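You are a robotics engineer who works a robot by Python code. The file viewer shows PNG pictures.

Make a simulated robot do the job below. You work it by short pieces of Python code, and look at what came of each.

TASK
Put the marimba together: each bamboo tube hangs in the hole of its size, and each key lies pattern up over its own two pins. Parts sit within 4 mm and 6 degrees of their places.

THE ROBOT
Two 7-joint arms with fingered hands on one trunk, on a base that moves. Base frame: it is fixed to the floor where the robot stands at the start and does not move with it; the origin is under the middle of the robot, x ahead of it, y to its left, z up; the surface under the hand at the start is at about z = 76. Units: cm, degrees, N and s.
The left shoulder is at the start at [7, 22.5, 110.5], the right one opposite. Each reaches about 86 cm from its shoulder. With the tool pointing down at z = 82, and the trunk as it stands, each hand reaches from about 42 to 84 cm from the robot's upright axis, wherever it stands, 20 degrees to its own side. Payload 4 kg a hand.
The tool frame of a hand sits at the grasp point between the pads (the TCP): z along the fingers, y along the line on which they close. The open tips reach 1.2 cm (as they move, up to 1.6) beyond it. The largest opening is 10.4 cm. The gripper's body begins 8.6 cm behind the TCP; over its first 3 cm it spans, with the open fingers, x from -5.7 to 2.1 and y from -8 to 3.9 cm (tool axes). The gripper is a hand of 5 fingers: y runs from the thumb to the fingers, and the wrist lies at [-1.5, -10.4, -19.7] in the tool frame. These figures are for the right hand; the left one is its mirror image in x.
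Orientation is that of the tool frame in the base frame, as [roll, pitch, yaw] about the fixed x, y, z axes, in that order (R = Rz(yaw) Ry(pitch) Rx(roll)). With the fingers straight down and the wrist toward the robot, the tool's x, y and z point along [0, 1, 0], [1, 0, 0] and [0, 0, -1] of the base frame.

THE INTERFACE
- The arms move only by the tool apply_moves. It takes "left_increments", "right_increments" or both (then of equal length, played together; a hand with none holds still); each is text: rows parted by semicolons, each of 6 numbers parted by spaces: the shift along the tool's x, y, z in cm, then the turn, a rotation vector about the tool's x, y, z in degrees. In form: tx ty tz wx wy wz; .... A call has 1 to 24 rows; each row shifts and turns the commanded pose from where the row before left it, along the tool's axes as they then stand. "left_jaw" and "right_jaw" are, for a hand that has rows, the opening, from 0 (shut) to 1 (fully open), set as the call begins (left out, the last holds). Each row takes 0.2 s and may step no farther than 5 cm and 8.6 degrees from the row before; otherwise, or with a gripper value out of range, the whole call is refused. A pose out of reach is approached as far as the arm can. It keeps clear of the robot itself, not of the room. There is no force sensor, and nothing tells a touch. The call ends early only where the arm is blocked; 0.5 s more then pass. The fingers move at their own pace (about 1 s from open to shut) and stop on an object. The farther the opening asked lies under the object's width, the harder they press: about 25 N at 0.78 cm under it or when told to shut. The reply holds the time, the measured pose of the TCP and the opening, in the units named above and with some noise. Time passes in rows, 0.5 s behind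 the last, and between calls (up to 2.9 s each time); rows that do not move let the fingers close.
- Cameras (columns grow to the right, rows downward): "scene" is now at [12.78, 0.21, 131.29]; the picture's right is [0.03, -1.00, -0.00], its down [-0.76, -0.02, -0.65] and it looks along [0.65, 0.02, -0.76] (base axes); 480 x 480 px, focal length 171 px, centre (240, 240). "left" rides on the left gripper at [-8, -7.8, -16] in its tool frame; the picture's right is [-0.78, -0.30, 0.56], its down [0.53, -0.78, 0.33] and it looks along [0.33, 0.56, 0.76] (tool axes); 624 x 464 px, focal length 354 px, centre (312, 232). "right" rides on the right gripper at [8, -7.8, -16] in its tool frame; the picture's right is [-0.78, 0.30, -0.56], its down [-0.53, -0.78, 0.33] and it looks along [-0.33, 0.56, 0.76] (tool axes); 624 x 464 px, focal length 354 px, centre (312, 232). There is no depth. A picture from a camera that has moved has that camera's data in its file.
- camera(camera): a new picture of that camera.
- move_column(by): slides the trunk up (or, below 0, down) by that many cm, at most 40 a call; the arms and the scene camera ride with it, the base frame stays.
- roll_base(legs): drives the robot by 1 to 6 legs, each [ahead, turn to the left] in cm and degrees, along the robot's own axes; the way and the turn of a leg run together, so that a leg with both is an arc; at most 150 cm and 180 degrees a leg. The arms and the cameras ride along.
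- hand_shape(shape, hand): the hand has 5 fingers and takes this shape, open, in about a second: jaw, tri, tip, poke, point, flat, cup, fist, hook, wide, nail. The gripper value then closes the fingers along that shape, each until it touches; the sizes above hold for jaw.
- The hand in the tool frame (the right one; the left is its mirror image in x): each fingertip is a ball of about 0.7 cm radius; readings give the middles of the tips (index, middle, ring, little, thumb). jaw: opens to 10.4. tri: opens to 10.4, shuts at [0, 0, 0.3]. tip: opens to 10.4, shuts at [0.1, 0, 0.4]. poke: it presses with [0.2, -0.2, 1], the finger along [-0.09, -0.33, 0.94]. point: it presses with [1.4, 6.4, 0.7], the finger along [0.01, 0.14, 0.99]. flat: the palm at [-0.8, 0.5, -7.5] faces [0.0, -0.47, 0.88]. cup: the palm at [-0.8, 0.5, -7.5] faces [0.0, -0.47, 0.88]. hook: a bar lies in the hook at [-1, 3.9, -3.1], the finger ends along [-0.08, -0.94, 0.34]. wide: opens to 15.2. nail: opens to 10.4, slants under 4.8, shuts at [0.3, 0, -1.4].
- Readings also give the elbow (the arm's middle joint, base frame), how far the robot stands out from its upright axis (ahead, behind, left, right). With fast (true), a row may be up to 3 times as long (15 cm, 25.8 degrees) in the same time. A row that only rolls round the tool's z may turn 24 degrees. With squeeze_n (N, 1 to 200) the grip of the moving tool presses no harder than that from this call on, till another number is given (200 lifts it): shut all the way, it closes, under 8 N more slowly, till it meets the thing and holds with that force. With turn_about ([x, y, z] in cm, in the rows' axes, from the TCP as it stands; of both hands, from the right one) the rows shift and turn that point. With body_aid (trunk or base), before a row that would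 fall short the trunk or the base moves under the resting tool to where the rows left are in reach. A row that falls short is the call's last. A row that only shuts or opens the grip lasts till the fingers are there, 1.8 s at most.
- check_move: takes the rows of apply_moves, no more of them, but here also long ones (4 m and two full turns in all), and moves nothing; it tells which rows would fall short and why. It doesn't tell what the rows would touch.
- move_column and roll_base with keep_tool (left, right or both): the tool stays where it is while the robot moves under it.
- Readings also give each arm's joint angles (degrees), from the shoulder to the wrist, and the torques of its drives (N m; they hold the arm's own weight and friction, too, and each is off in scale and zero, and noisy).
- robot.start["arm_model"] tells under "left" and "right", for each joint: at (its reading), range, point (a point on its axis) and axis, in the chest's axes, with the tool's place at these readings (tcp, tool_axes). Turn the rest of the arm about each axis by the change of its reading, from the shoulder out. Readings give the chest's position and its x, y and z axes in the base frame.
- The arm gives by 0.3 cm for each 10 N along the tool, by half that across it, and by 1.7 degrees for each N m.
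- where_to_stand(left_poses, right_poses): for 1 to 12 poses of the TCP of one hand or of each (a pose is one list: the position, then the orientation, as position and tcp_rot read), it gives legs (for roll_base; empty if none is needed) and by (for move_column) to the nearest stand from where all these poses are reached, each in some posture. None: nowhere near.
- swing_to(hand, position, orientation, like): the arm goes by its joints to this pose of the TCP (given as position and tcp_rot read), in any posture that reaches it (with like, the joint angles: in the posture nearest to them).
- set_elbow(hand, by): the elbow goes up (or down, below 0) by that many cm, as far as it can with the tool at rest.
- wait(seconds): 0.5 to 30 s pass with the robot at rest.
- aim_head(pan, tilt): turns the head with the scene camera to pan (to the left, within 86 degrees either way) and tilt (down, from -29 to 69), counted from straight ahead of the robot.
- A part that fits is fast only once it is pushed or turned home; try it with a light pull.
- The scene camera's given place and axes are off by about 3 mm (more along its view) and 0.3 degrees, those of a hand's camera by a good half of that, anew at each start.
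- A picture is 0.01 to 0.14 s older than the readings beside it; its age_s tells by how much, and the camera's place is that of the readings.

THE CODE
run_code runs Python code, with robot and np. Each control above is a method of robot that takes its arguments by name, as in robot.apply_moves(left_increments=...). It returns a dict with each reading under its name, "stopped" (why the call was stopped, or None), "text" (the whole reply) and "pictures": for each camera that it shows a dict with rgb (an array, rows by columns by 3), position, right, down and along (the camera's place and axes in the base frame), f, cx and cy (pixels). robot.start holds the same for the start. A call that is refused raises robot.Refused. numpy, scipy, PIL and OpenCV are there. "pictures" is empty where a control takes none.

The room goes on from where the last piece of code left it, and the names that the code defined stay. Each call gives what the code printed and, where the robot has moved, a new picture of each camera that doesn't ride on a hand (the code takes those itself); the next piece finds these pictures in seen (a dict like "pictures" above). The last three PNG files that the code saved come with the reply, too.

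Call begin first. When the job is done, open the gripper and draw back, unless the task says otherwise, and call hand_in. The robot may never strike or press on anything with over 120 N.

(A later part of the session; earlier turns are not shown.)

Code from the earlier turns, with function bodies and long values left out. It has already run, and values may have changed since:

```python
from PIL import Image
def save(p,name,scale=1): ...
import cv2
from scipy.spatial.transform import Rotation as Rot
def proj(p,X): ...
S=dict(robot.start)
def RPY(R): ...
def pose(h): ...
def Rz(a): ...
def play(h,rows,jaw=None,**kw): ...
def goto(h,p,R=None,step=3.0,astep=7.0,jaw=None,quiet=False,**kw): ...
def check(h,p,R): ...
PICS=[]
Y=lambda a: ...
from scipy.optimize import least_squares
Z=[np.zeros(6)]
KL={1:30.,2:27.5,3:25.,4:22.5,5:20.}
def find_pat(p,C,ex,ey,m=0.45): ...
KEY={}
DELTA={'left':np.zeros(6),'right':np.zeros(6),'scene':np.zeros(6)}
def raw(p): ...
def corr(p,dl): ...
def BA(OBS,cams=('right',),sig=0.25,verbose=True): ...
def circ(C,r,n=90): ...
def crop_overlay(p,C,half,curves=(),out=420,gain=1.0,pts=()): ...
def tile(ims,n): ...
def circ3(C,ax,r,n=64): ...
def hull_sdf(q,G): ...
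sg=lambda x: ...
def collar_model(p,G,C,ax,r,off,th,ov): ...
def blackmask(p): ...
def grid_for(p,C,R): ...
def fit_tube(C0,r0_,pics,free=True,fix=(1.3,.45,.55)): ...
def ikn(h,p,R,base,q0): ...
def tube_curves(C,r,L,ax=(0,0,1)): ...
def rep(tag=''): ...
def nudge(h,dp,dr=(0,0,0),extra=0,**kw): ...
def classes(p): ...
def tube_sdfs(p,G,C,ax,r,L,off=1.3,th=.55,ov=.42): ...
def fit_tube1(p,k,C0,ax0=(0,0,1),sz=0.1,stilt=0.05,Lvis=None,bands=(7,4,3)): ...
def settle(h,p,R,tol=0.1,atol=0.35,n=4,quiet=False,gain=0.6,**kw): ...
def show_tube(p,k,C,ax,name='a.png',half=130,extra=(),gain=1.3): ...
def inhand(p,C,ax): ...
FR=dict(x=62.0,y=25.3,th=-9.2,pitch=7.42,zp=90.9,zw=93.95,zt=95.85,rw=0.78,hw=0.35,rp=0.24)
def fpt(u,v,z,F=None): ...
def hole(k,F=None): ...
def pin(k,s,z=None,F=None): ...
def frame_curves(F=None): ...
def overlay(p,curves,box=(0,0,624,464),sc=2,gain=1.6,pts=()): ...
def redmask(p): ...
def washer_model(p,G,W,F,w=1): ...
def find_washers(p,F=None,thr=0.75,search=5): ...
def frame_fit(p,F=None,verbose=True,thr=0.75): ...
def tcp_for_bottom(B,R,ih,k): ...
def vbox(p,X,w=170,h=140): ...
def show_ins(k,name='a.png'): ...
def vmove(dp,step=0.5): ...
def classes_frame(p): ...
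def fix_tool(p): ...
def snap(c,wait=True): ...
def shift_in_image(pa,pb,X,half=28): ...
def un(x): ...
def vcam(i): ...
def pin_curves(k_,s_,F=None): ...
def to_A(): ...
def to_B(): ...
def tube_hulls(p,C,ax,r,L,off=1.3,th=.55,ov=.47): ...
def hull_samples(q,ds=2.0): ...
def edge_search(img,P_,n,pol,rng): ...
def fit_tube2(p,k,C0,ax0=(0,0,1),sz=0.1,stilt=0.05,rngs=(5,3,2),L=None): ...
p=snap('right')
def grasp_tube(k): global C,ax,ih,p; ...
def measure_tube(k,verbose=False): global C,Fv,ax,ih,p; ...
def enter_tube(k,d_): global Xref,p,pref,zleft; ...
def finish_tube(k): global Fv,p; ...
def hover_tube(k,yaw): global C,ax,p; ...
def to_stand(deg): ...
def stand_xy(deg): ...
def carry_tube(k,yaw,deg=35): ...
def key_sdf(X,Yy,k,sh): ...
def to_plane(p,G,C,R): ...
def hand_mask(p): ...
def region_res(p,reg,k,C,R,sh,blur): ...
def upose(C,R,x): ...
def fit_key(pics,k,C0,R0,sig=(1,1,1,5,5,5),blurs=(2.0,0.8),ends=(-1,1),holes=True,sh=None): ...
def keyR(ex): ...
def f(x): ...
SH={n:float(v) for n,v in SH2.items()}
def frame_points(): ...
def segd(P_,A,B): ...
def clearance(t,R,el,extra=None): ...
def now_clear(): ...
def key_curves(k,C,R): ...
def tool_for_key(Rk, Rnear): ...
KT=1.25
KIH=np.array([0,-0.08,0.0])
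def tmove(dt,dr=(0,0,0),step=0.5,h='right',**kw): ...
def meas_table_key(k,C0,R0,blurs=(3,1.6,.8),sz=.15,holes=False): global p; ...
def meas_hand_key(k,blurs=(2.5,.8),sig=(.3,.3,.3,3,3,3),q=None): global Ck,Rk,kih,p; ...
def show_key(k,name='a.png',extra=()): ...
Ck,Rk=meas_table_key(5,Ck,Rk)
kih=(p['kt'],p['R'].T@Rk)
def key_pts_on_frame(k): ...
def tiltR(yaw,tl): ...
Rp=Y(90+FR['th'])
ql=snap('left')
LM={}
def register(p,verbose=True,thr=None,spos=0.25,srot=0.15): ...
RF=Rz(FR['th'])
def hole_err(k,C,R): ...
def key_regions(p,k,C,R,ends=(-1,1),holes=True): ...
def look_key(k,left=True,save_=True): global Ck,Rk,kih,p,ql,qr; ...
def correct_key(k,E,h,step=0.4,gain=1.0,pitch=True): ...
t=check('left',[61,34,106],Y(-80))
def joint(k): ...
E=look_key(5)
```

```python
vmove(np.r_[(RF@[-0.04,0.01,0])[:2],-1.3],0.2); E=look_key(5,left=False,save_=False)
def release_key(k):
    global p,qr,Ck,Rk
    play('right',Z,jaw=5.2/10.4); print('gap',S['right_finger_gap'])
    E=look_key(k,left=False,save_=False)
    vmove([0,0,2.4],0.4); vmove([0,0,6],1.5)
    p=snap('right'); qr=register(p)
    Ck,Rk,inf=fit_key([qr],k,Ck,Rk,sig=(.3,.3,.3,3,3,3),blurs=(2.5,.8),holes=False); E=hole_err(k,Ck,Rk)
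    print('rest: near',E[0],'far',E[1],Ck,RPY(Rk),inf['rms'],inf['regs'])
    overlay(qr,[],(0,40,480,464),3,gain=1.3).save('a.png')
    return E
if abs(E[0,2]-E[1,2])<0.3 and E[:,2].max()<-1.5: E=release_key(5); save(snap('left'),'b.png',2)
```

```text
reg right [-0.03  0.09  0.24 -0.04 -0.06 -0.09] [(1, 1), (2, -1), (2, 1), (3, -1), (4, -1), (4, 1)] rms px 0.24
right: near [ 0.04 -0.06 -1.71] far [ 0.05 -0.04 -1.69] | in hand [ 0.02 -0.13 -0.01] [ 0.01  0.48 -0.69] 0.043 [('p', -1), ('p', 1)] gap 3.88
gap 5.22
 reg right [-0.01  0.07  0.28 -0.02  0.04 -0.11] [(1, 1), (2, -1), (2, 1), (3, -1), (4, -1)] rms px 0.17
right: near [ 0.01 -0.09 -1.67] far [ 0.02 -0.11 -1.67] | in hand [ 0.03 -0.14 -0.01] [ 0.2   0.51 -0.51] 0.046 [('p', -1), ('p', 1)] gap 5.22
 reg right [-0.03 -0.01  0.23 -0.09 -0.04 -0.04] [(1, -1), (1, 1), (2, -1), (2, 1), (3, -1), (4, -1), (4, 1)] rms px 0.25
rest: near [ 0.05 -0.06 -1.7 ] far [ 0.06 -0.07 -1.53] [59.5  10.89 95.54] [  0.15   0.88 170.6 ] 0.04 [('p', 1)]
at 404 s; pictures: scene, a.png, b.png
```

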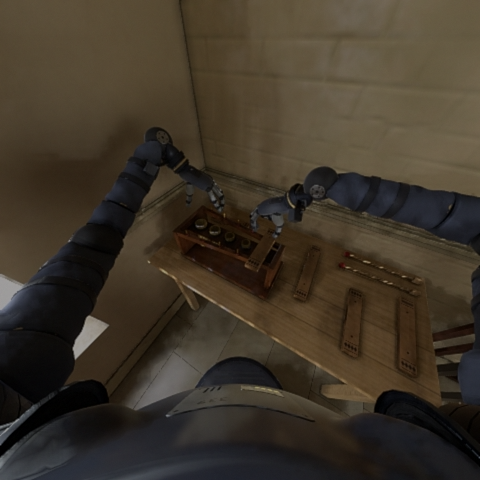

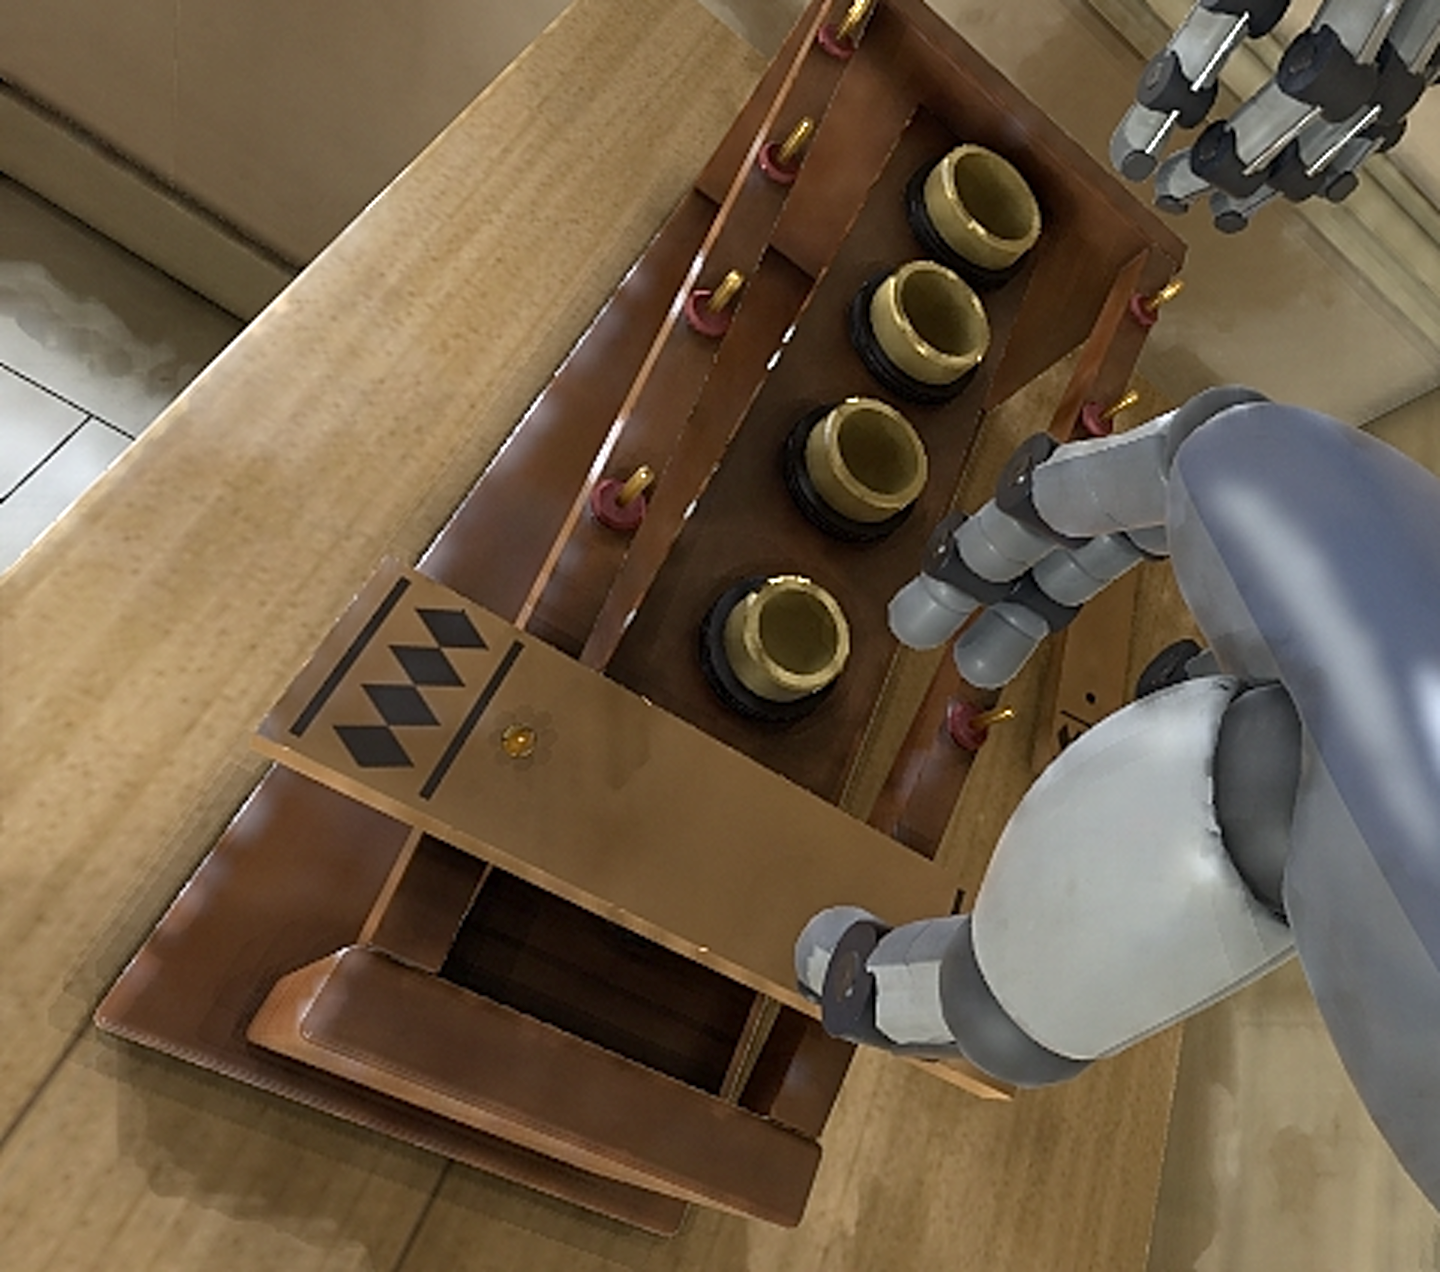

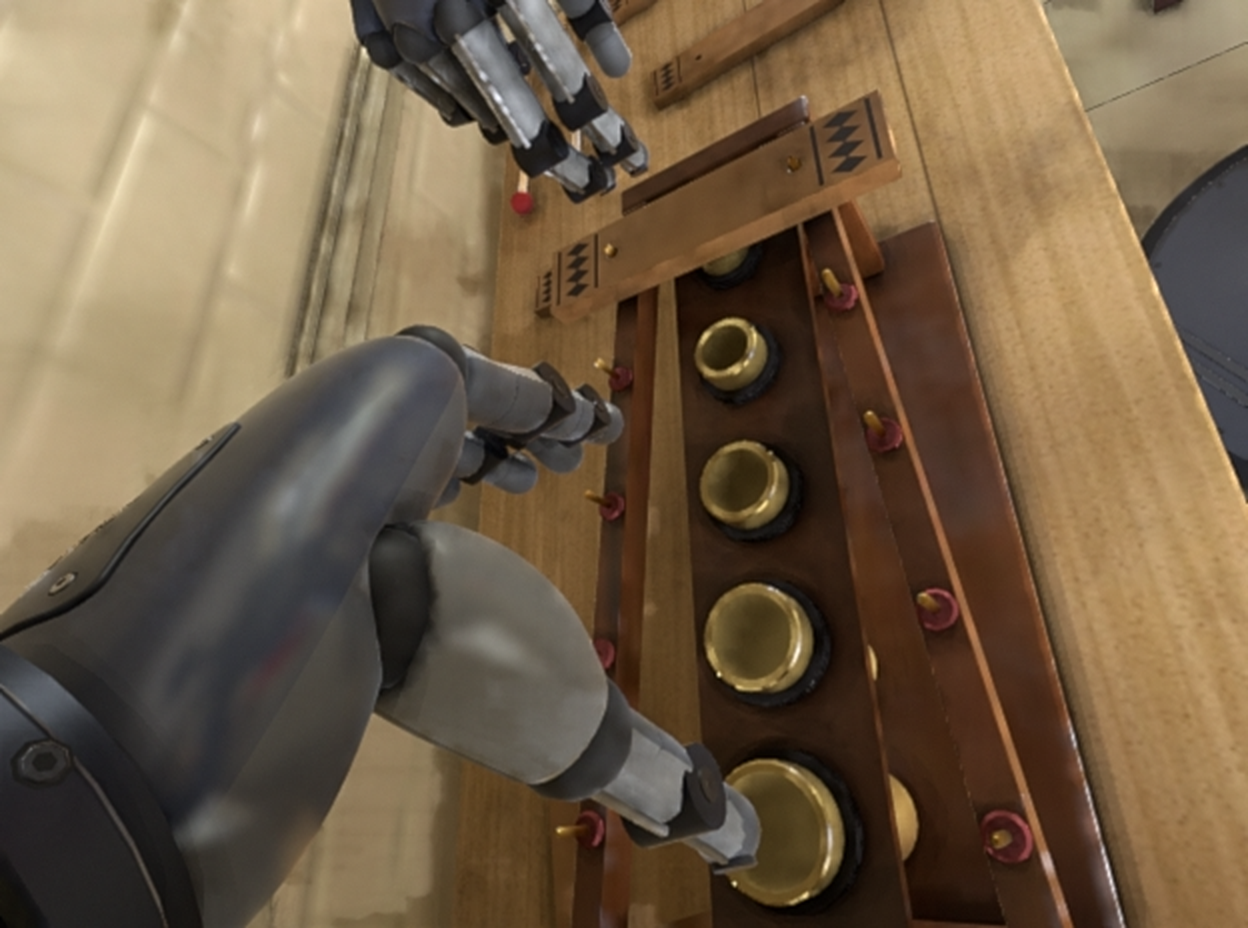

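```python
ql=register(PICS[-1])
C2,R2,inf=fit_key([qr,ql],5,Ck,keyR(Rk[:,0]),sig=(.3,.3,.3,.1,.1,1),blurs=(1.5,.8),holes=False); print(hole_err(5,C2,R2),C2,RPY(R2)); PLACED={5:(C2,R2)}
FP=np.vstack([frame_points(),key_pts_on_frame(5)+[0,0,.2]])
def park_left():
    x,y,h=S['robot x, y, heading']; t=Rz(h)@[42,27,0]+[x,y,105]
    goto('left',t,Y(h-20)); print(S['left_elbow'],S['stands out'])
park_left()
goto('right',[66,2,106],Y(10),jaw=7/10.4)
to_stand(40)
k=4; Ck,Rk=KEY[4][0],keyR(KEY[4][1]); Rg=tiltR(-5,4)
G4=Ck-Rk[:,0]*9.3; print(G4)
print(check('right',np.r_[G4[:2],102],Rg)[:80])
goto('right',np.r_[G4[:2],102],Rg); print(now_clear(),S['right_elbow'])
print(check('right',np.r_[G4[:2],77.2],Rg)[:80])
goto('right',np.r_[G4[:2],88],Rg,step=2); print(now_clear(),S['right_elbow'])
Ck,Rk=meas_table_key(4,Ck,Rk)
overlay(p,key_curves(4,Ck,Rk),gain=1.2).save('a.png')
```

```text
reg left [-0.27 -0.04 -0.07  0.21 -0.26  0.04] [(1, -1), (1, 1), (2, -1), (2, 1), (3, -1), (3, 1), (4, -1), (4, 1)] rms px 0.42
[[ 0.04 -0.04 -1.78]
 [ 0.05 -0.04 -1.78]] [59.51 10.91 95.37] [ -0.24  -0.04 170.66]
left at [ 38.33  40.14 104.86] err [ 0.07 -0.17 -0.14] rot err [-0.11 -0.4   0.  ] gap 10.37
[3.62, 55.01, 110.37] [58.7, 27.0, 60.5, 50.4]
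right at [ 66.03   1.84 105.98] err [ 0.03 -0.16 -0.02] rot err [-0.08 -0.12 -0.1 ] gap 7.07
[14.81, 4.77, 39.8] [62.4, 27.0, 60.4, 52.1]
[85.18 26.26 77.2 ]
every row is in reach
right fingertips at the last pose, as now bent (base frame
right at [ 85.16  26.51 102.03] err [-0.02  0.25  0.03] rot err [-0.18  0.22 -0.  ] gap 7.07
{'wrist': np.float64(23.2), 'fore': np.float64(22.9), 'mount': np.float64(17.3), 'cam': np.float64(21.2), 'br': np.float64(21.9)} [67.61, -4.24, 123.67]
every row is in reach
right fingertips at the last pose, as now bent (base frame
right at [85.25 25.99 87.91] err [ 0.07 -0.27 -0.09] rot err [-0.02 -0.2   0.1 ] gap 7.07
{'wrist': np.float64(10.1), 'fore': np.float64(9.9), 'mount': np.float64(9.0), 'cam': np.float64(8.4), 'br': np.float64(9.7)} [67.12, -3.28, 117.18]
key [85.56 35.61 77.11] [-0.   -0.02 87.41] 0.036 [('p', -1)] | in tool [ 9.62  0.19 10.81] rot [-3.62 -0.19 -2.3 ]
at 416 s; pictures: scene, a.png
```

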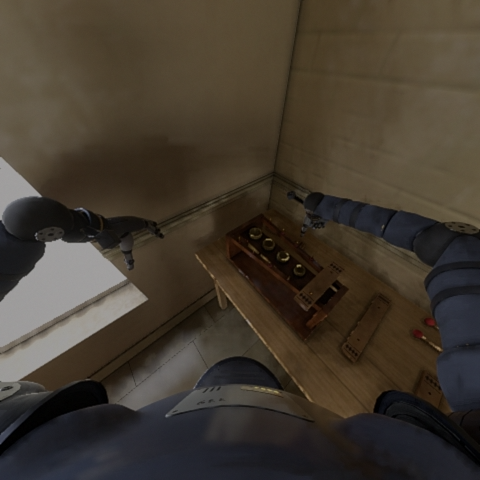

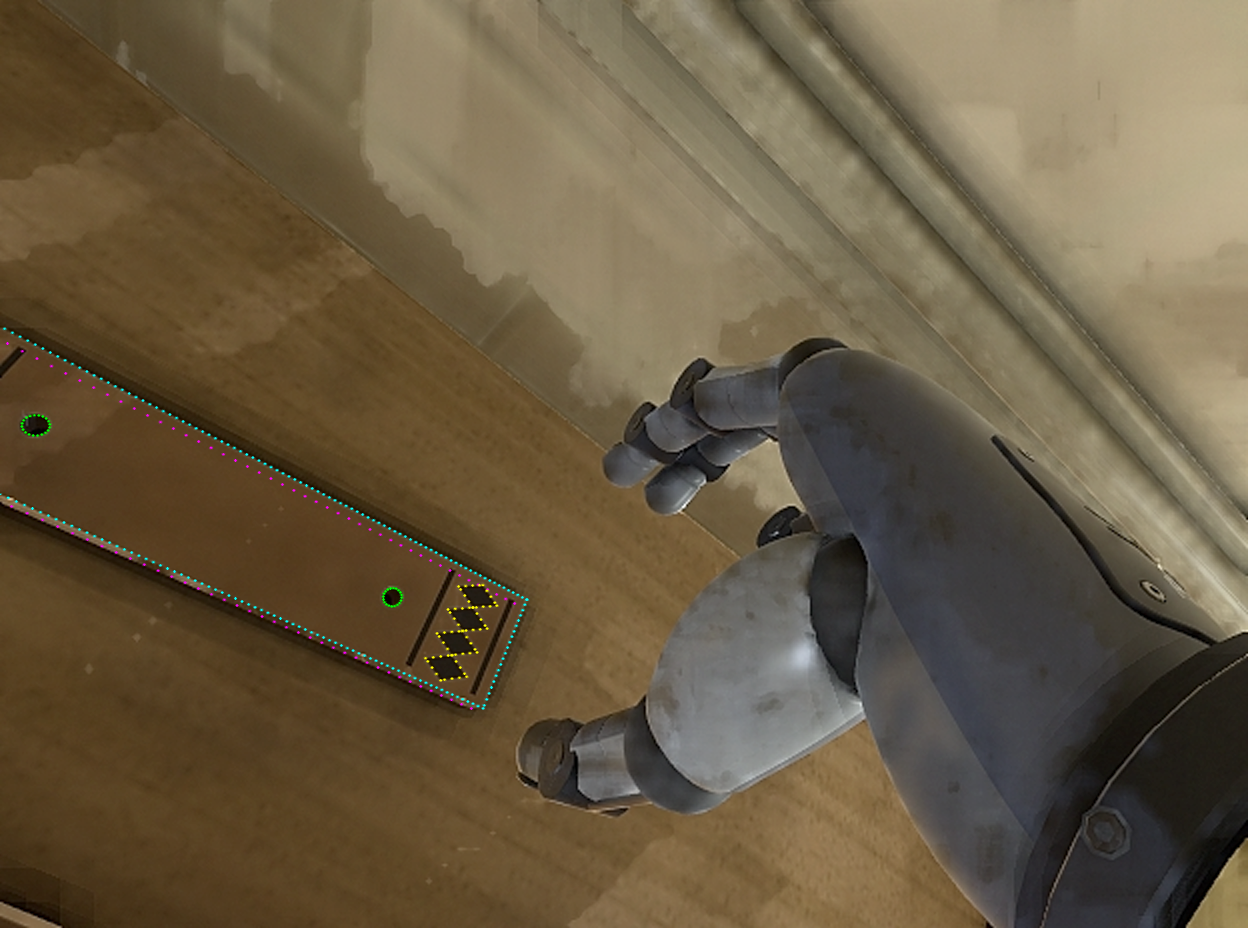

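```python
def zoom_scene(X,half=50,name='b.png'):
    q=snap('scene',wait=False); Image.fromarray(crop_overlay(q,X,half,out=900,gain=2.2)).save(name)
tmove([0,0,0],[0.6,0,0])
G4=Ck-Rk[:,0]*9.4
vmove(G4+[0,0,3]-p['tcp'],0.8); print(now_clear(),S['right_elbow'])
Ck,Rk=meas_table_key(4,Ck,Rk); G4=Ck-Rk[:,0]*9.4; print(G4-p['tcp'])
t,R=pose('right'); print('predicted',clearance(t-[0,0,3],R,np.array(S['right_elbow'])-[0,0,2]))
overlay(p,key_curves(4,Ck,Rk),gain=1.2).save('a.png'); zoom_scene(t+R@[0,-8,-17])
```

```text
{'wrist': np.float64(4.6), 'fore': np.float64(4.2), 'mount': np.float64(4.7), 'cam': np.float64(3.6), 'br': np.float64(4.9)} [65.79, -0.6, 113.15]
key [85.61 35.64 77.18] [ 0.12 -0.14 87.36] 0.044 [('p', -1)] | in tool [ 9.24 -0.24  2.81] rot [-4.19  0.06 -2.22]
[-0.1  -0.14 -2.8 ]
predicted {'wrist': np.float64(2.8), 'fore': np.float64(2.6), 'mount': np.float64(3.1), 'cam': np.float64(2.4), 'br': np.float64(3.7)}
at 419 s; pictures: scene, a.png, b.png
```

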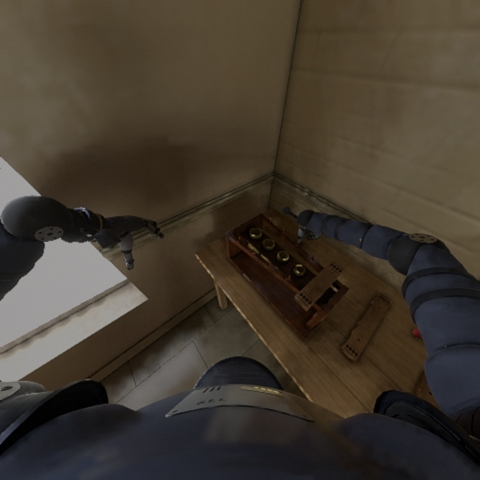

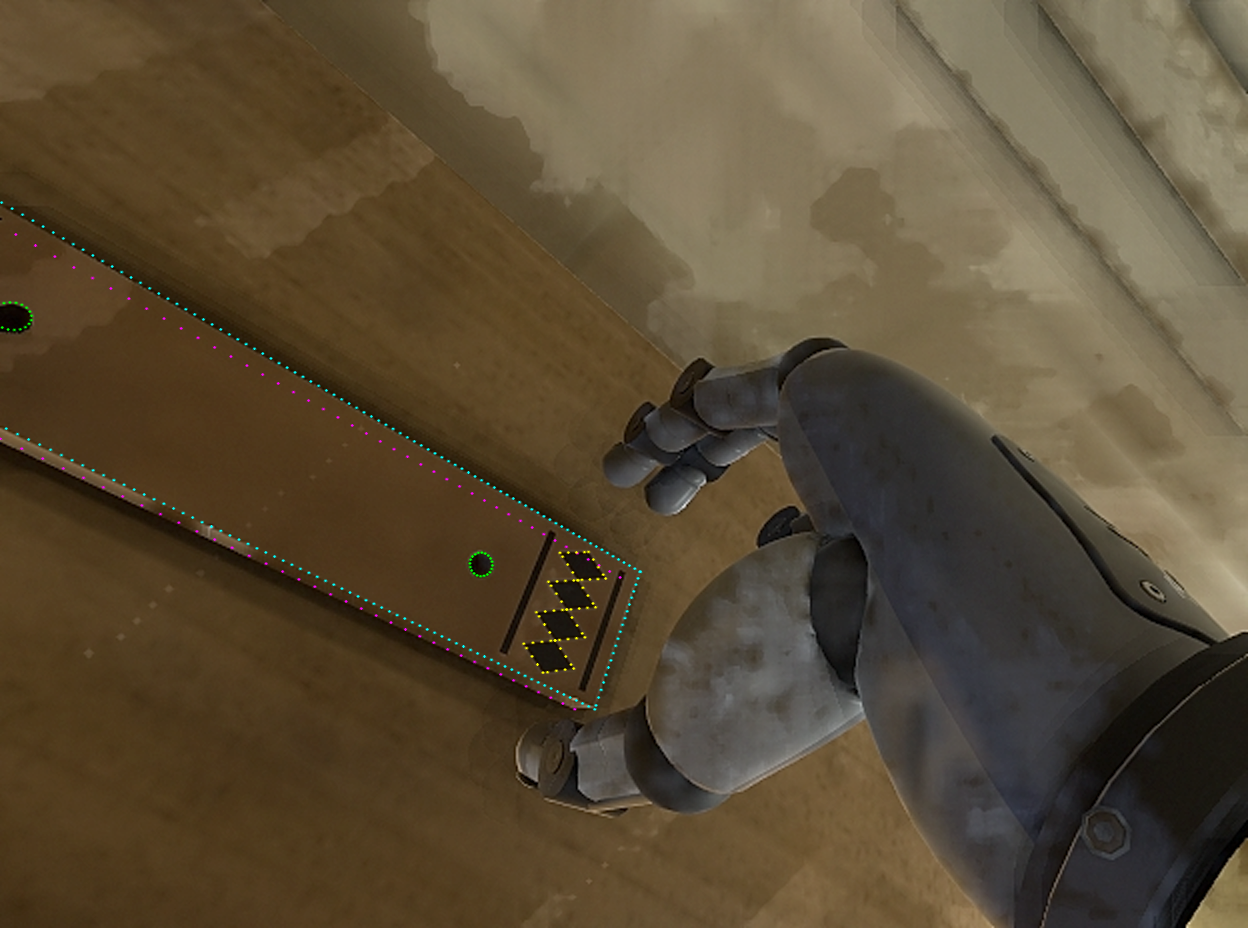

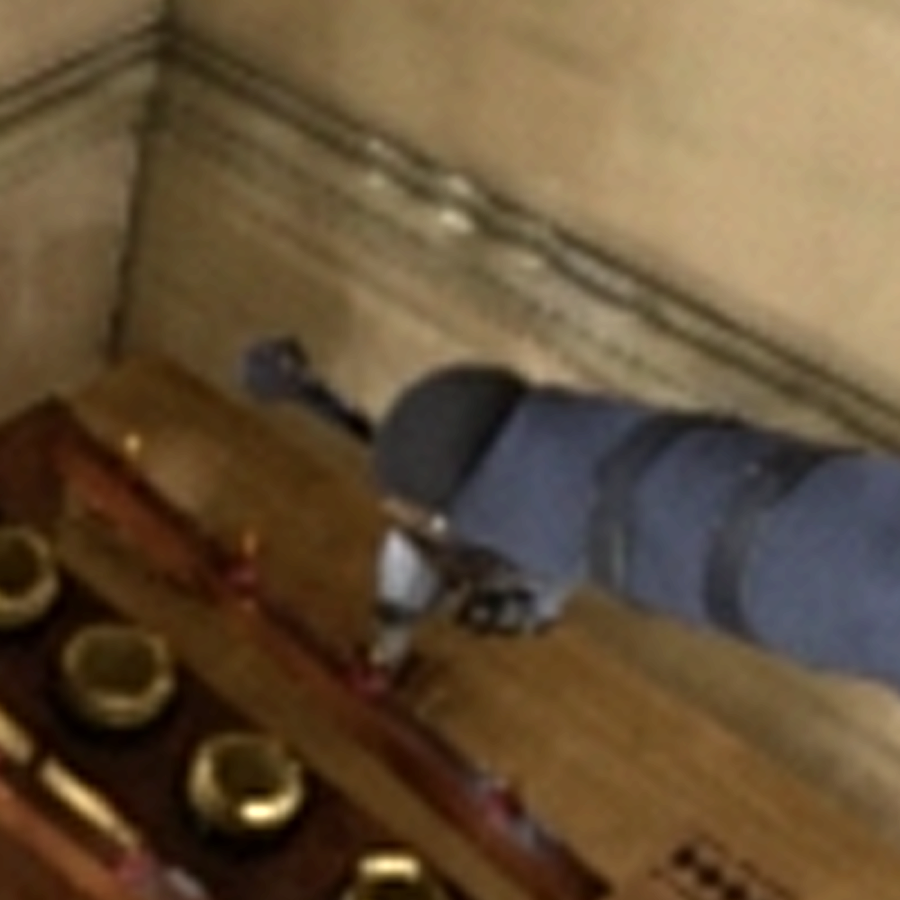

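```python
tmove([0,0,0],[-2.2,0,0]); vmove(G4+[0,0,0.6]-p['tcp'],0.4) ; play('right',Z,jaw=6.0/10.4)
Ck,Rk=meas_table_key(4,Ck,Rk); G4=Ck-Rk[:,0]*9.4; print(G4-p['tcp'],now_clear())
vmove(G4+[0.05,0,0.05]-p['tcp'],0.25)
Ck,Rk=meas_table_key(4,Ck,Rk); G4=Ck-Rk[:,0]*9.4; print(G4-p['tcp'],now_clear())
kih=(p['kt'],p['R'].T@Rk)
play('right',Z,jaw=0.0,squeeze_n=10); meas_hand_key(4)
vmove([0.4,-3,0.1],0.4); meas_hand_key(4); print(now_clear())
overlay(p,key_curves(4,Ck,Rk),gain=1.3).save('a.png')
```

```text
key [85.63 35.67 77.3 ] [ 0.01 -0.21 87.23] 0.06 [('p', -1)] | in tool [ 9.53 -0.28  0.55] rot [-2.13  0.16 -2.2 ]
[ 0.07  0.13 -0.57] {'wrist': np.float64(2.4), 'fore': np.float64(2.2), 'mount': np.float64(2.7), 'cam': np.float64(1.8), 'br': np.float64(3.1)}
key [85.54 35.68 77.3 ] [ 0.1  -0.27 87.39] 0.056 [('p', -1)] | in tool [ 9.29 -0.39  0.08] rot [-2.06  0.18 -2.21]
[-0.04 -0.1  -0.11] {'wrist': np.float64(2.0), 'fore': np.float64(1.8), 'mount': np.float64(2.3), 'cam': np.float64(1.6), 'br': np.float64(2.9)}
in hand [ 9.36 -0.52 -0.09] rot [-2.1   0.65 -2.42] 0.105 sd [0.01 0.01 0.04 0.15 0.13 0.07] gap 4.06 tcp [85.17 26.37 77.32]
in hand [ 9.32 -0.44  0.09] rot [-2.46 -0.15 -2.05] 0.077 sd [0.01 0.01 0.04 0.15 0.13 0.07] gap 4.07 tcp [85.62 23.32 77.64]
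{'wrist': np.float64(3.2), 'fore': np.float64(3.0), 'mount': np.float64(3.5), 'cam': np.float64(2.9), 'br': np.float64(4.2)}
at 429 s; pictures: scene, a.png
```

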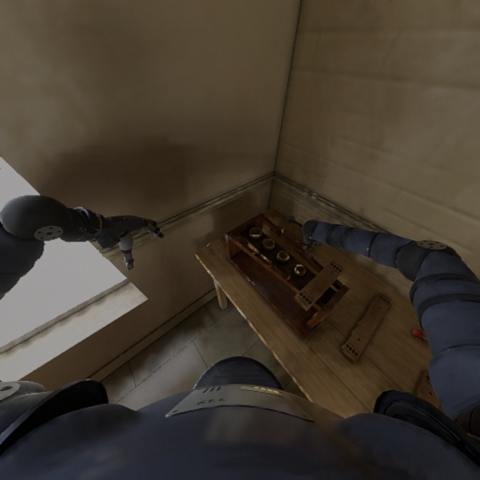

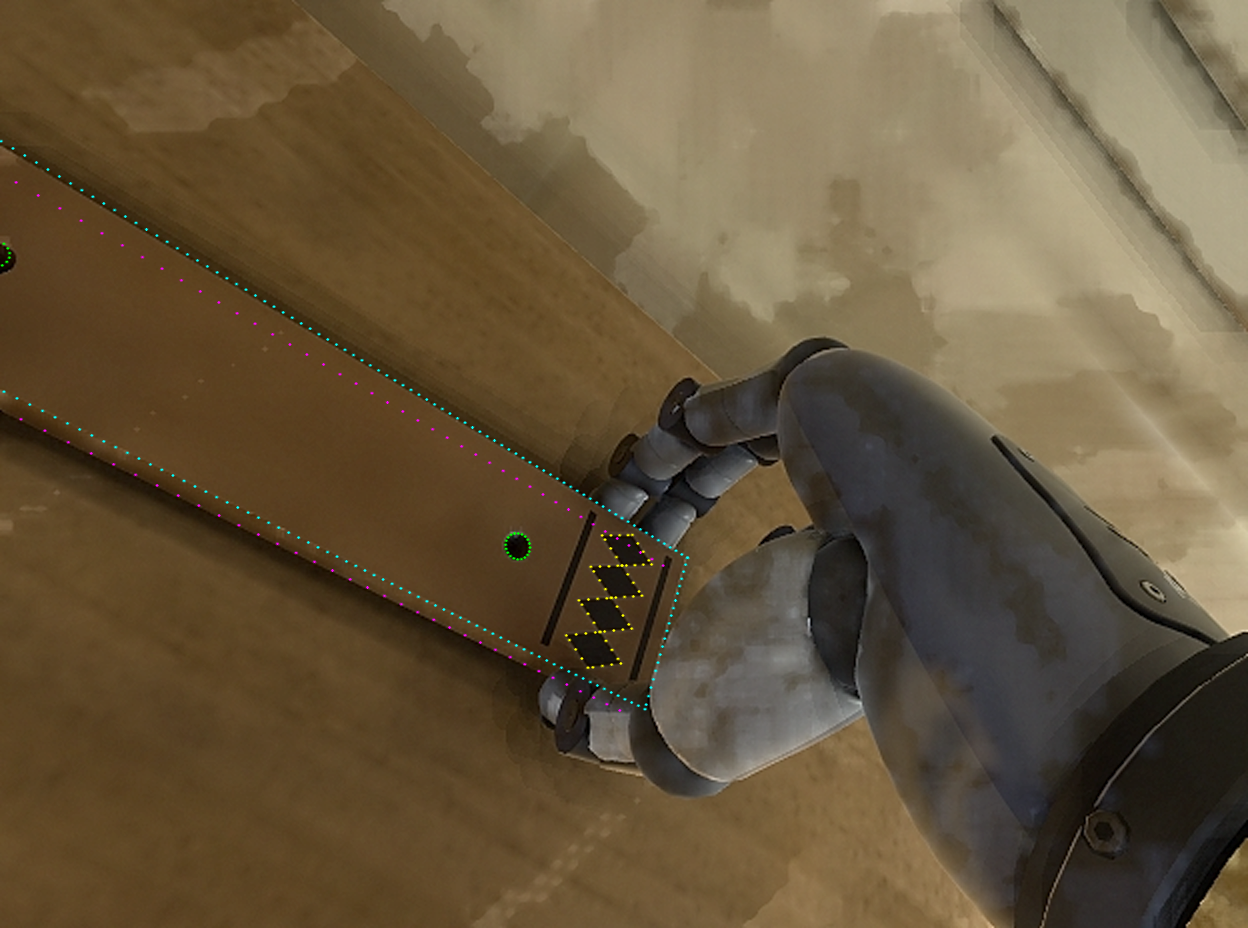

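```python
z=np.mean([p['tcp'][2],p['tcp_read'][2]]); print(z)
vmove([1.0,-8,-0.05],0.8); meas_hand_key(4); print(now_clear(),S['right_elbow'])
vmove([-0.1,-8,0],0.8); meas_hand_key(4); print(now_clear())
vmove([-0.5,-8,0],0.8); meas_hand_key(4); print(now_clear())
overlay(p,key_curves(4,Ck,Rk),gain=1.3).save('b.png')
vmove([0,0,-0.1]); play('right',Z,jaw=7/10.4)
vmove([0,0,6],1.0)
Ck,Rk=meas_table_key(4,np.r_[Ck[:2],77.25],keyR(Rk[:,0]))
Rg=tool_for_key(Rk,Y(0)); t=np.r_[Ck[:2],77.25]
print(clearance(t,Rg,np.array(S['right_elbow'])+[0,8,-3]))
goto('right',np.r_[Ck[:2],84],Rg,step=1.5); print(now_clear(),S['right_elbow'])
Ck,Rk=meas_table_key(4,Ck,Rk)
overlay(p,key_curves(4,Ck,Rk),gain=1.3).save('a.png')
```

```text
77.55660152121524
in hand [ 9.32 -0.48 -0.03] rot [-2.54  0.49 -2.23] 0.087 sd [0.01 0.01 0.04 0.15 0.13 0.07] gap 4.06 tcp [86.49 15.18 77.31]
{'wrist': np.float64(3.7), 'fore': np.float64(2.7), 'mount': np.float64(4.0), 'cam': np.float64(5.9), 'br': np.float64(7.2)} [66.44, -10.01, 114.0]
in hand [ 9.27 -0.55  0.09] rot [-2.59  0.02 -2.69] 0.066 sd [0.01 0.01 0.04 0.15 0.13 0.08] gap 4.01 tcp [86.34  7.24 77.35]
{'wrist': np.float64(3.6), 'fore': np.float64(3.3), 'mount': np.float64(3.9), 'cam': np.float64(6.9), 'br': np.float64(7.5)}
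in hand [ 9.33 -0.51  0.05] rot [-2.17  0.17 -2.48] 0.072 sd [0.01 0.01 0.04 0.14 0.13 0.07] gap 4.11 tcp [85.99 -0.99 77.42]
{'wrist': np.float64(7.2), 'fore': np.float64(7.0), 'mount': np.float64(7.5), 'cam': np.float64(5.9), 'br': np.float64(7.2)}
key [86.28  8.43 77.16] [ 0.11  0.03 87.39] 0.044 [('p', -1)] | in tool [ 9.35 -0.07  6.18] rot [-1.99 -0.25 -2.29]
{'wrist': np.float64(2.6), 'fore': np.float64(2.2), 'mount': np.float64(2.9), 'cam': np.float64(6.4), 'br': np.float64(6.9)}
right at [86.41  8.84 83.95] err [ 0.13  0.41 -0.05] rot err [ 0.04  0.29 -0.09] gap 7.16
{'wrist': np.float64(6.4), 'fore': np.float64(6.2), 'mount': np.float64(6.5), 'cam': np.float64(8.5), 'br': np.float64(8.1)} [65.62, -18.54, 117.62]
key [86.29  8.52 77.31] [-0.02 -0.01 87.42] 0.032 [('p', 1)] | in tool [-0.33 -0.05  6.66] rot [-0.41 -0.16 -0.33]
at 445 s; pictures: scene, b.png, a.png
```

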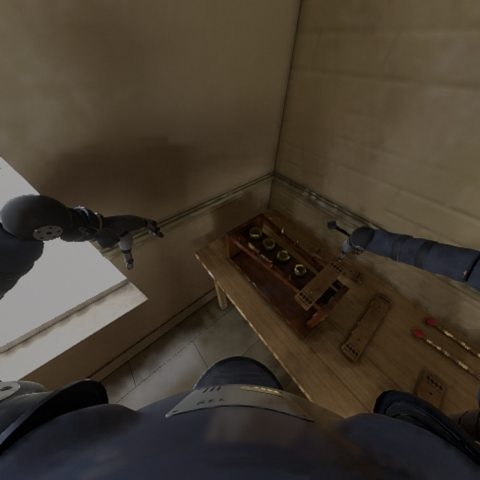

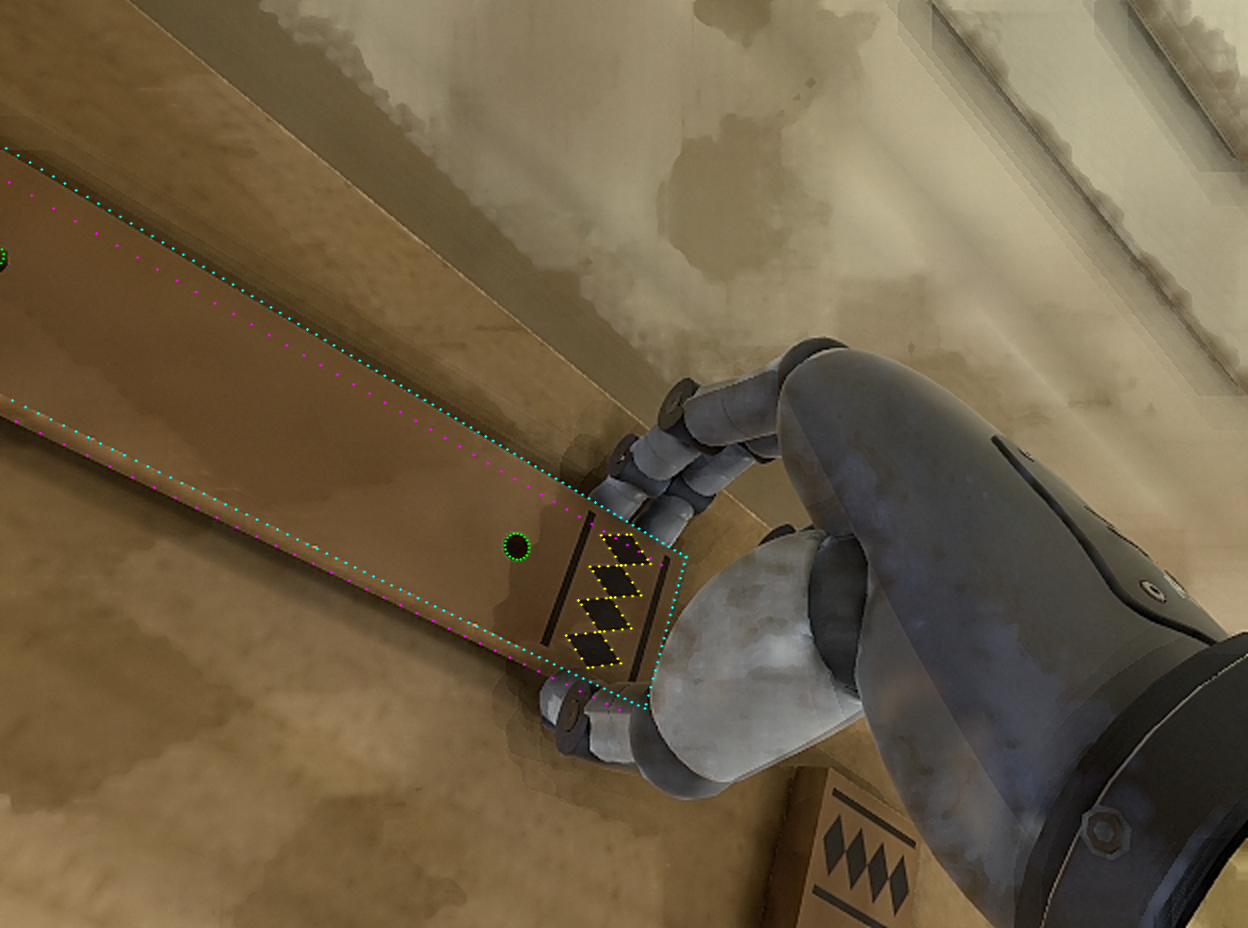

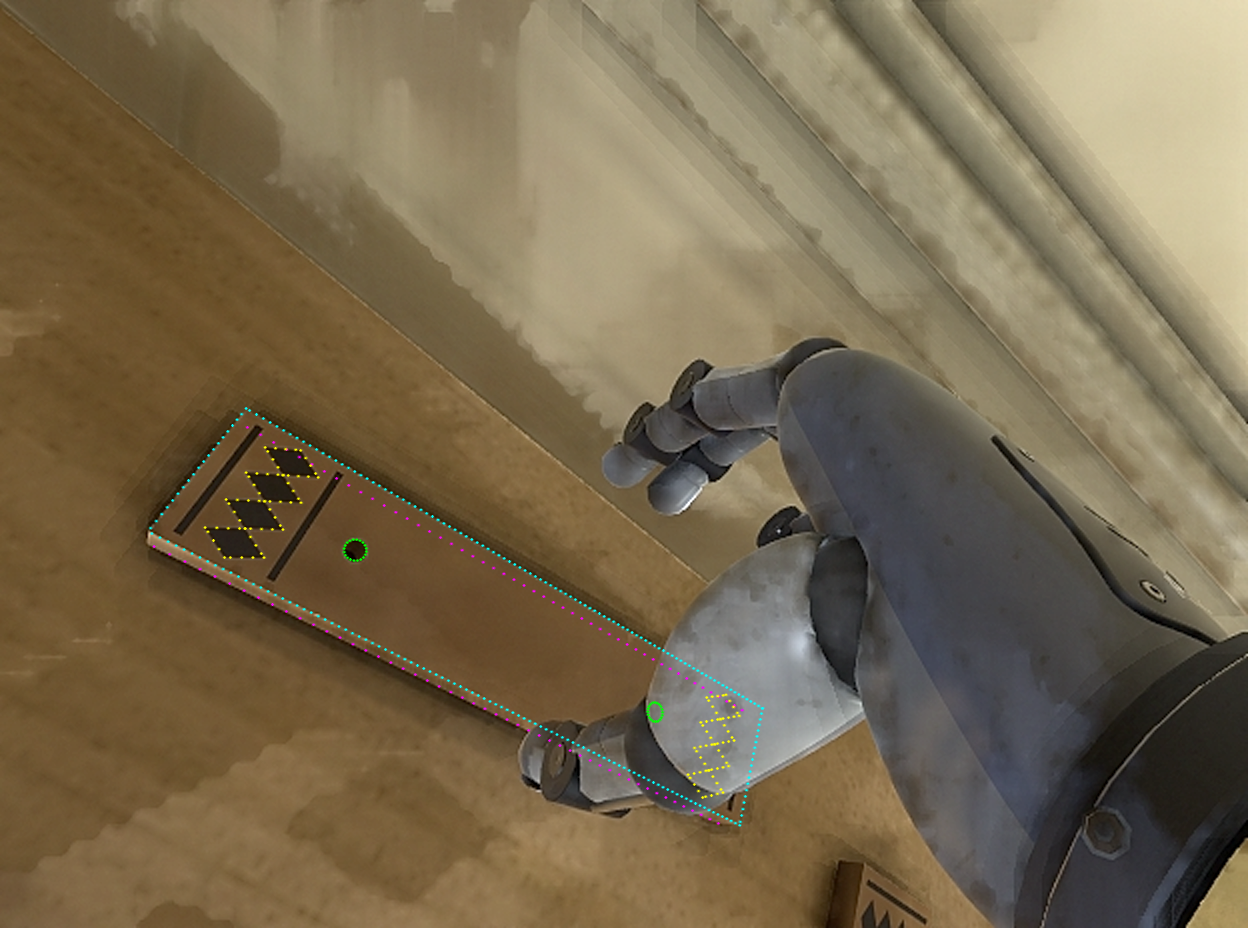

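```python
def grasp_key(k):
    global Ck,Rk,kih
    tmove(p['kt']-KIH-[0,0,2.2],(0,0,p['kr'][2]),0.7)
    Ck,Rk=meas_table_key(k,Ck,Rk); print(now_clear())
    if np.abs(p['kt'][:2]).max()>0.6: print('OFF'); return False
    tmove(p['kt']-KIH-[0,0,0.5],(0,0,0),0.4,jaw=5.9/10.4)
    Ck,Rk=meas_table_key(k,Ck,Rk)
    tmove(p['kt']-KIH,p['kr']*[0,0,.7],0.2)
    Ck,Rk=meas_table_key(k,Ck,Rk); print(now_clear())
    if np.abs(p['kt']-KIH).max()>0.25: print('OFF'); show_key(k); return False
    if abs(p['kt'][2])>0.08: tmove([0,0,p['kt'][2]])
    kih=(p['kt'],p['R'].T@Rk)
    play('right',Z,jaw=0.0,squeeze_n=15); meas_hand_key(k)
    vmove([0,0,2],0.4); meas_hand_key(k); show_key(k)
    return abs(kih[0][2])<0.3 and np.abs(p['kr']).max()<5
ok=grasp_key(4); print(ok)
if ok: vmove([0,0,8],0.8); vmove([0,0,14],1.2); meas_hand_key(4)
```

```text
key [86.14  8.35 77.35] [-0.07  0.12 87.5 ] 0.034 [('p', -1), ('p', 1)] | in tool [ 0.22 -0.13  2.19] rot [-0.35  0.12  0.01]
{'wrist': np.float64(3.6), 'fore': np.float64(3.4), 'mount': np.float64(3.9), 'cam': np.float64(6.7), 'br': np.float64(6.9)}
key [86.25  8.42 77.2 ] [-0.06  0.04 87.55] 0.036 [('p', -1), ('p', 1)] | in tool [-0.02 -0.1   0.52] rot [-0.34  0.13  0.04]
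key [86.26  8.5  77.14] [-0.24  0.06 87.56] 0.043 [('p', -1), ('p', 1)] | in tool [ 0.02 -0.11  0.  ] rot [-0.32  0.12  0.04]
{'wrist': np.float64(2.8), 'fore': np.float64(2.5), 'mount': np.float64(3.1), 'cam': np.float64(6.5), 'br': np.float64(7.1)}
in hand [ 0.01 -0.04 -0.01] rot [0.18 0.11 0.56] 0.048 sd [0.   0.   0.   0.06 0.02 0.01] gap 3.95 tcp [86.39  8.47 77.15]
in hand [ 0.01 -0.05 -0.  ] rot [0.27 0.24 0.62] 0.052 sd [0.   0.   0.   0.06 0.02 0.01] gap 3.96 tcp [86.47  8.47 79.13]
True
in hand [ 0.02 -0.11  0.01] rot [-0.51 -0.5   0.25] 0.036 sd [0.   0.   0.   0.08 0.02 0.01] gap 3.82 tcp [ 86.46   8.42 101.16]
at 461 s; pictures: scene, a.png
```

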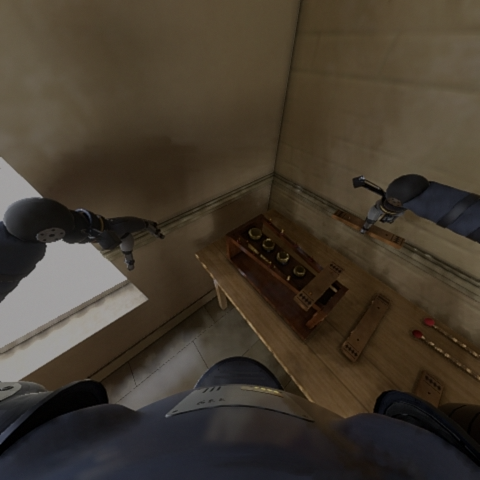

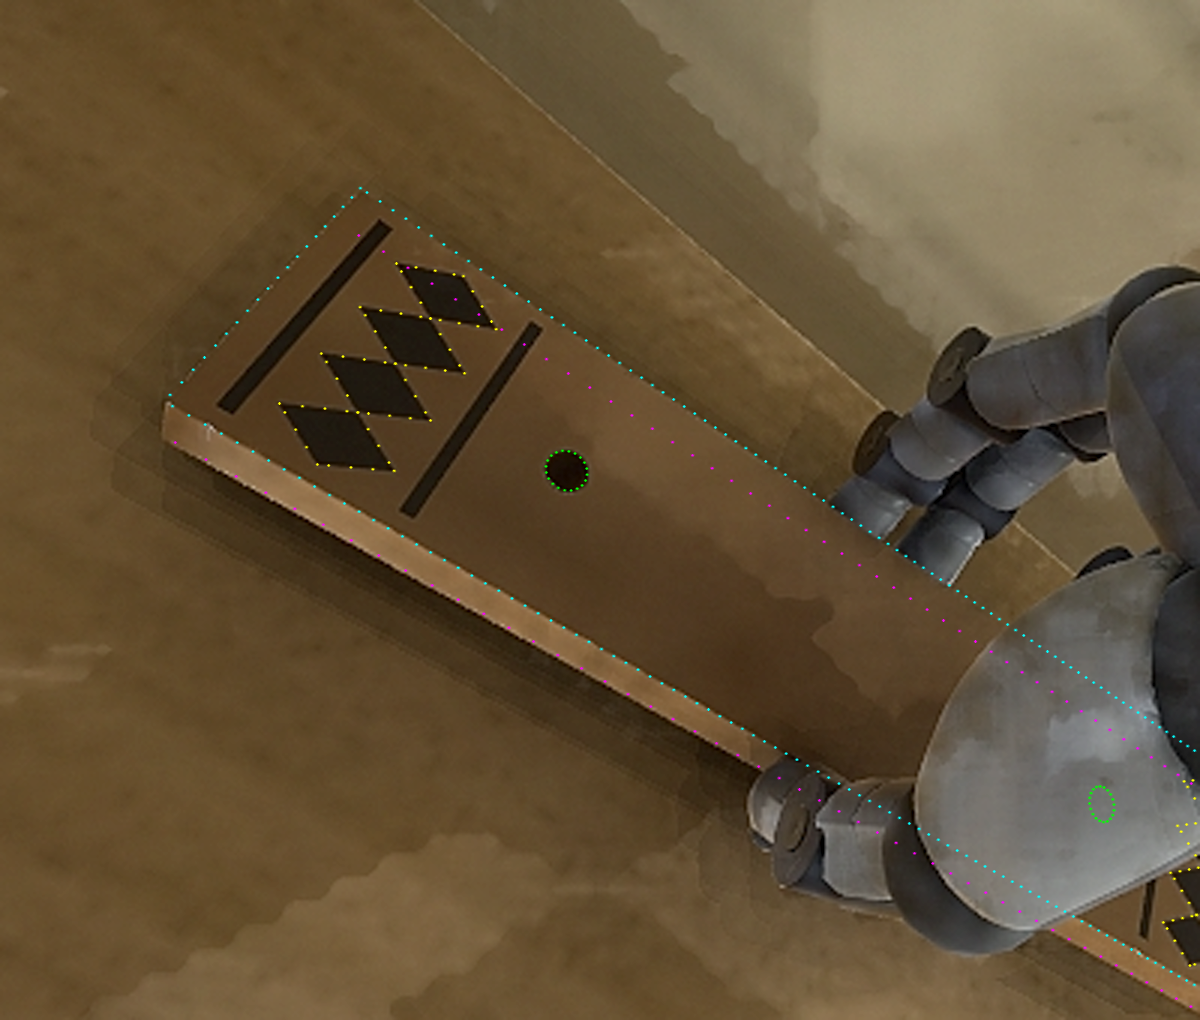

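```python
LM[5]=PLACED[5]
def align_key(k):
    global E
    E=look_key(k,left=False,save_=False)
    correct_key(k,E,2.5,0.5); E=look_key(k,left=False,save_=False)
    correct_key(k,E,0.8,0.4); E=look_key(k,left=False,save_=False)
    for i in range(3):
        correct_key(k,E,0.35,0.2); E=look_key(k,left=False)
        if np.abs(E[:,:2]).max()<0.05 and abs(E[0,2]-E[1,2])<0.15: return True
    return False
to_stand(24)
tg=np.r_[hole(4)[:2],101.5]
print(pose('right')[0],check('right',tg,Rp)[:100])
goto('right',tg,Rp,step=1.5,astep=4); print(S['right_joint angles'],S['right_elbow'])
print(align_key(4))
```

```text
[9.28, 1.1, 24.4] [62.2, 27.0, 60.4, 59.1]
[ 79.31 -14.44 101.16] every row is in reach
right fingertips at the last pose, as now bent (base frame): [[60.3, 21.0, 101
right at [ 60.74  18.4  101.43] err [ 0.07  0.19 -0.07] rot err [ 0.07 -0.21  0.05] gap 3.8
[90.4, 40.2, -92.5, 103.8, 83.7, -51.0, 9.6] [57.46, -22.92, 122.69]
 reg right [ 0.05  0.03  0.13  0.04 -0.01  0.01] [(1, -1), (2, -1), ('key', 5, 1)] rms px 0.05
right: near [-0.09  0.18  4.3 ] far [-0.08  0.14  4.39] | in hand [ 0.04 -0.12  0.02] [-0.2  -0.16  0.14] 0.072 [('p', -1), ('p', 1)] gap 3.8
 reg right [-0.    0.03  0.18 -0.07 -0.1  -0.01] [(1, -1), (2, -1), (3, -1), (3, 1), ('key', 5, 1)] rms px 0.18
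right: near [-0.05  0.09  2.53] far [-0.04  0.04  2.55] | in hand [ 0.04 -0.11  0.02] [-0.33 -0.22  0.15] 0.066 [('p', -1), ('p', 1)] gap 3.8
 reg right [-0.1  -0.02  0.07 -0.12 -0.07 -0.02] [(1, -1), (1, 1), (2, -1), (3, -1), (3, 1), ('key', 5, 1)] rms px 0.30
right: near [ 0.02 -0.06  0.87] far [0.04 0.   0.84] | in hand [ 0.04 -0.11  0.02] [-0.27 -0.22  0.15] 0.078 [('p', -1), ('p', 1)] gap 3.8
 reg right [-0.05  0.01  0.17 -0.02 -0.03  0.01] [(1, -1), (1, 1), (2, -1), (3, -1), ('key', 5, 1)] rms px 0.44
right: near [-0.04 -0.01  0.41] far [-0.03 -0.06  0.36] | in hand [ 0.04 -0.11  0.02] [-0.27 -0.23  0.15] 0.073 [('p', -1), ('p', 1)] gap 3.8
 reg right [ 0.01  0.    0.08 -0.02 -0.04 -0.06] [(1, -1), (1, 1), (2, -1), (3, -1), ('key', 5, 1)] rms px 0.37
right: near [-0.01 -0.07  0.33] far [ 0.01 -0.01  0.34] | in hand [ 0.04 -0.11  0.02] [-0.35 -0.26  0.17] 0.074 [('p', -1), ('p', 1)] gap 3.8
 reg right [-0.2   0.04  0.17 -0.08 -0.09 -0.05] [(1, -1), (1, 1), (2, -1), (3, -1), (3, 1), ('key', 5, 1)] rms px 0.33
right: near [0.04 0.02 0.35] far [ 0.05 -0.04  0.38] | in hand [ 0.04 -0.11  0.02] [-0.27 -0.24  0.16] 0.067 [('p', -1), ('p', 1)] gap 3.8
False
at 476 s; pictures: scene, a.png
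```

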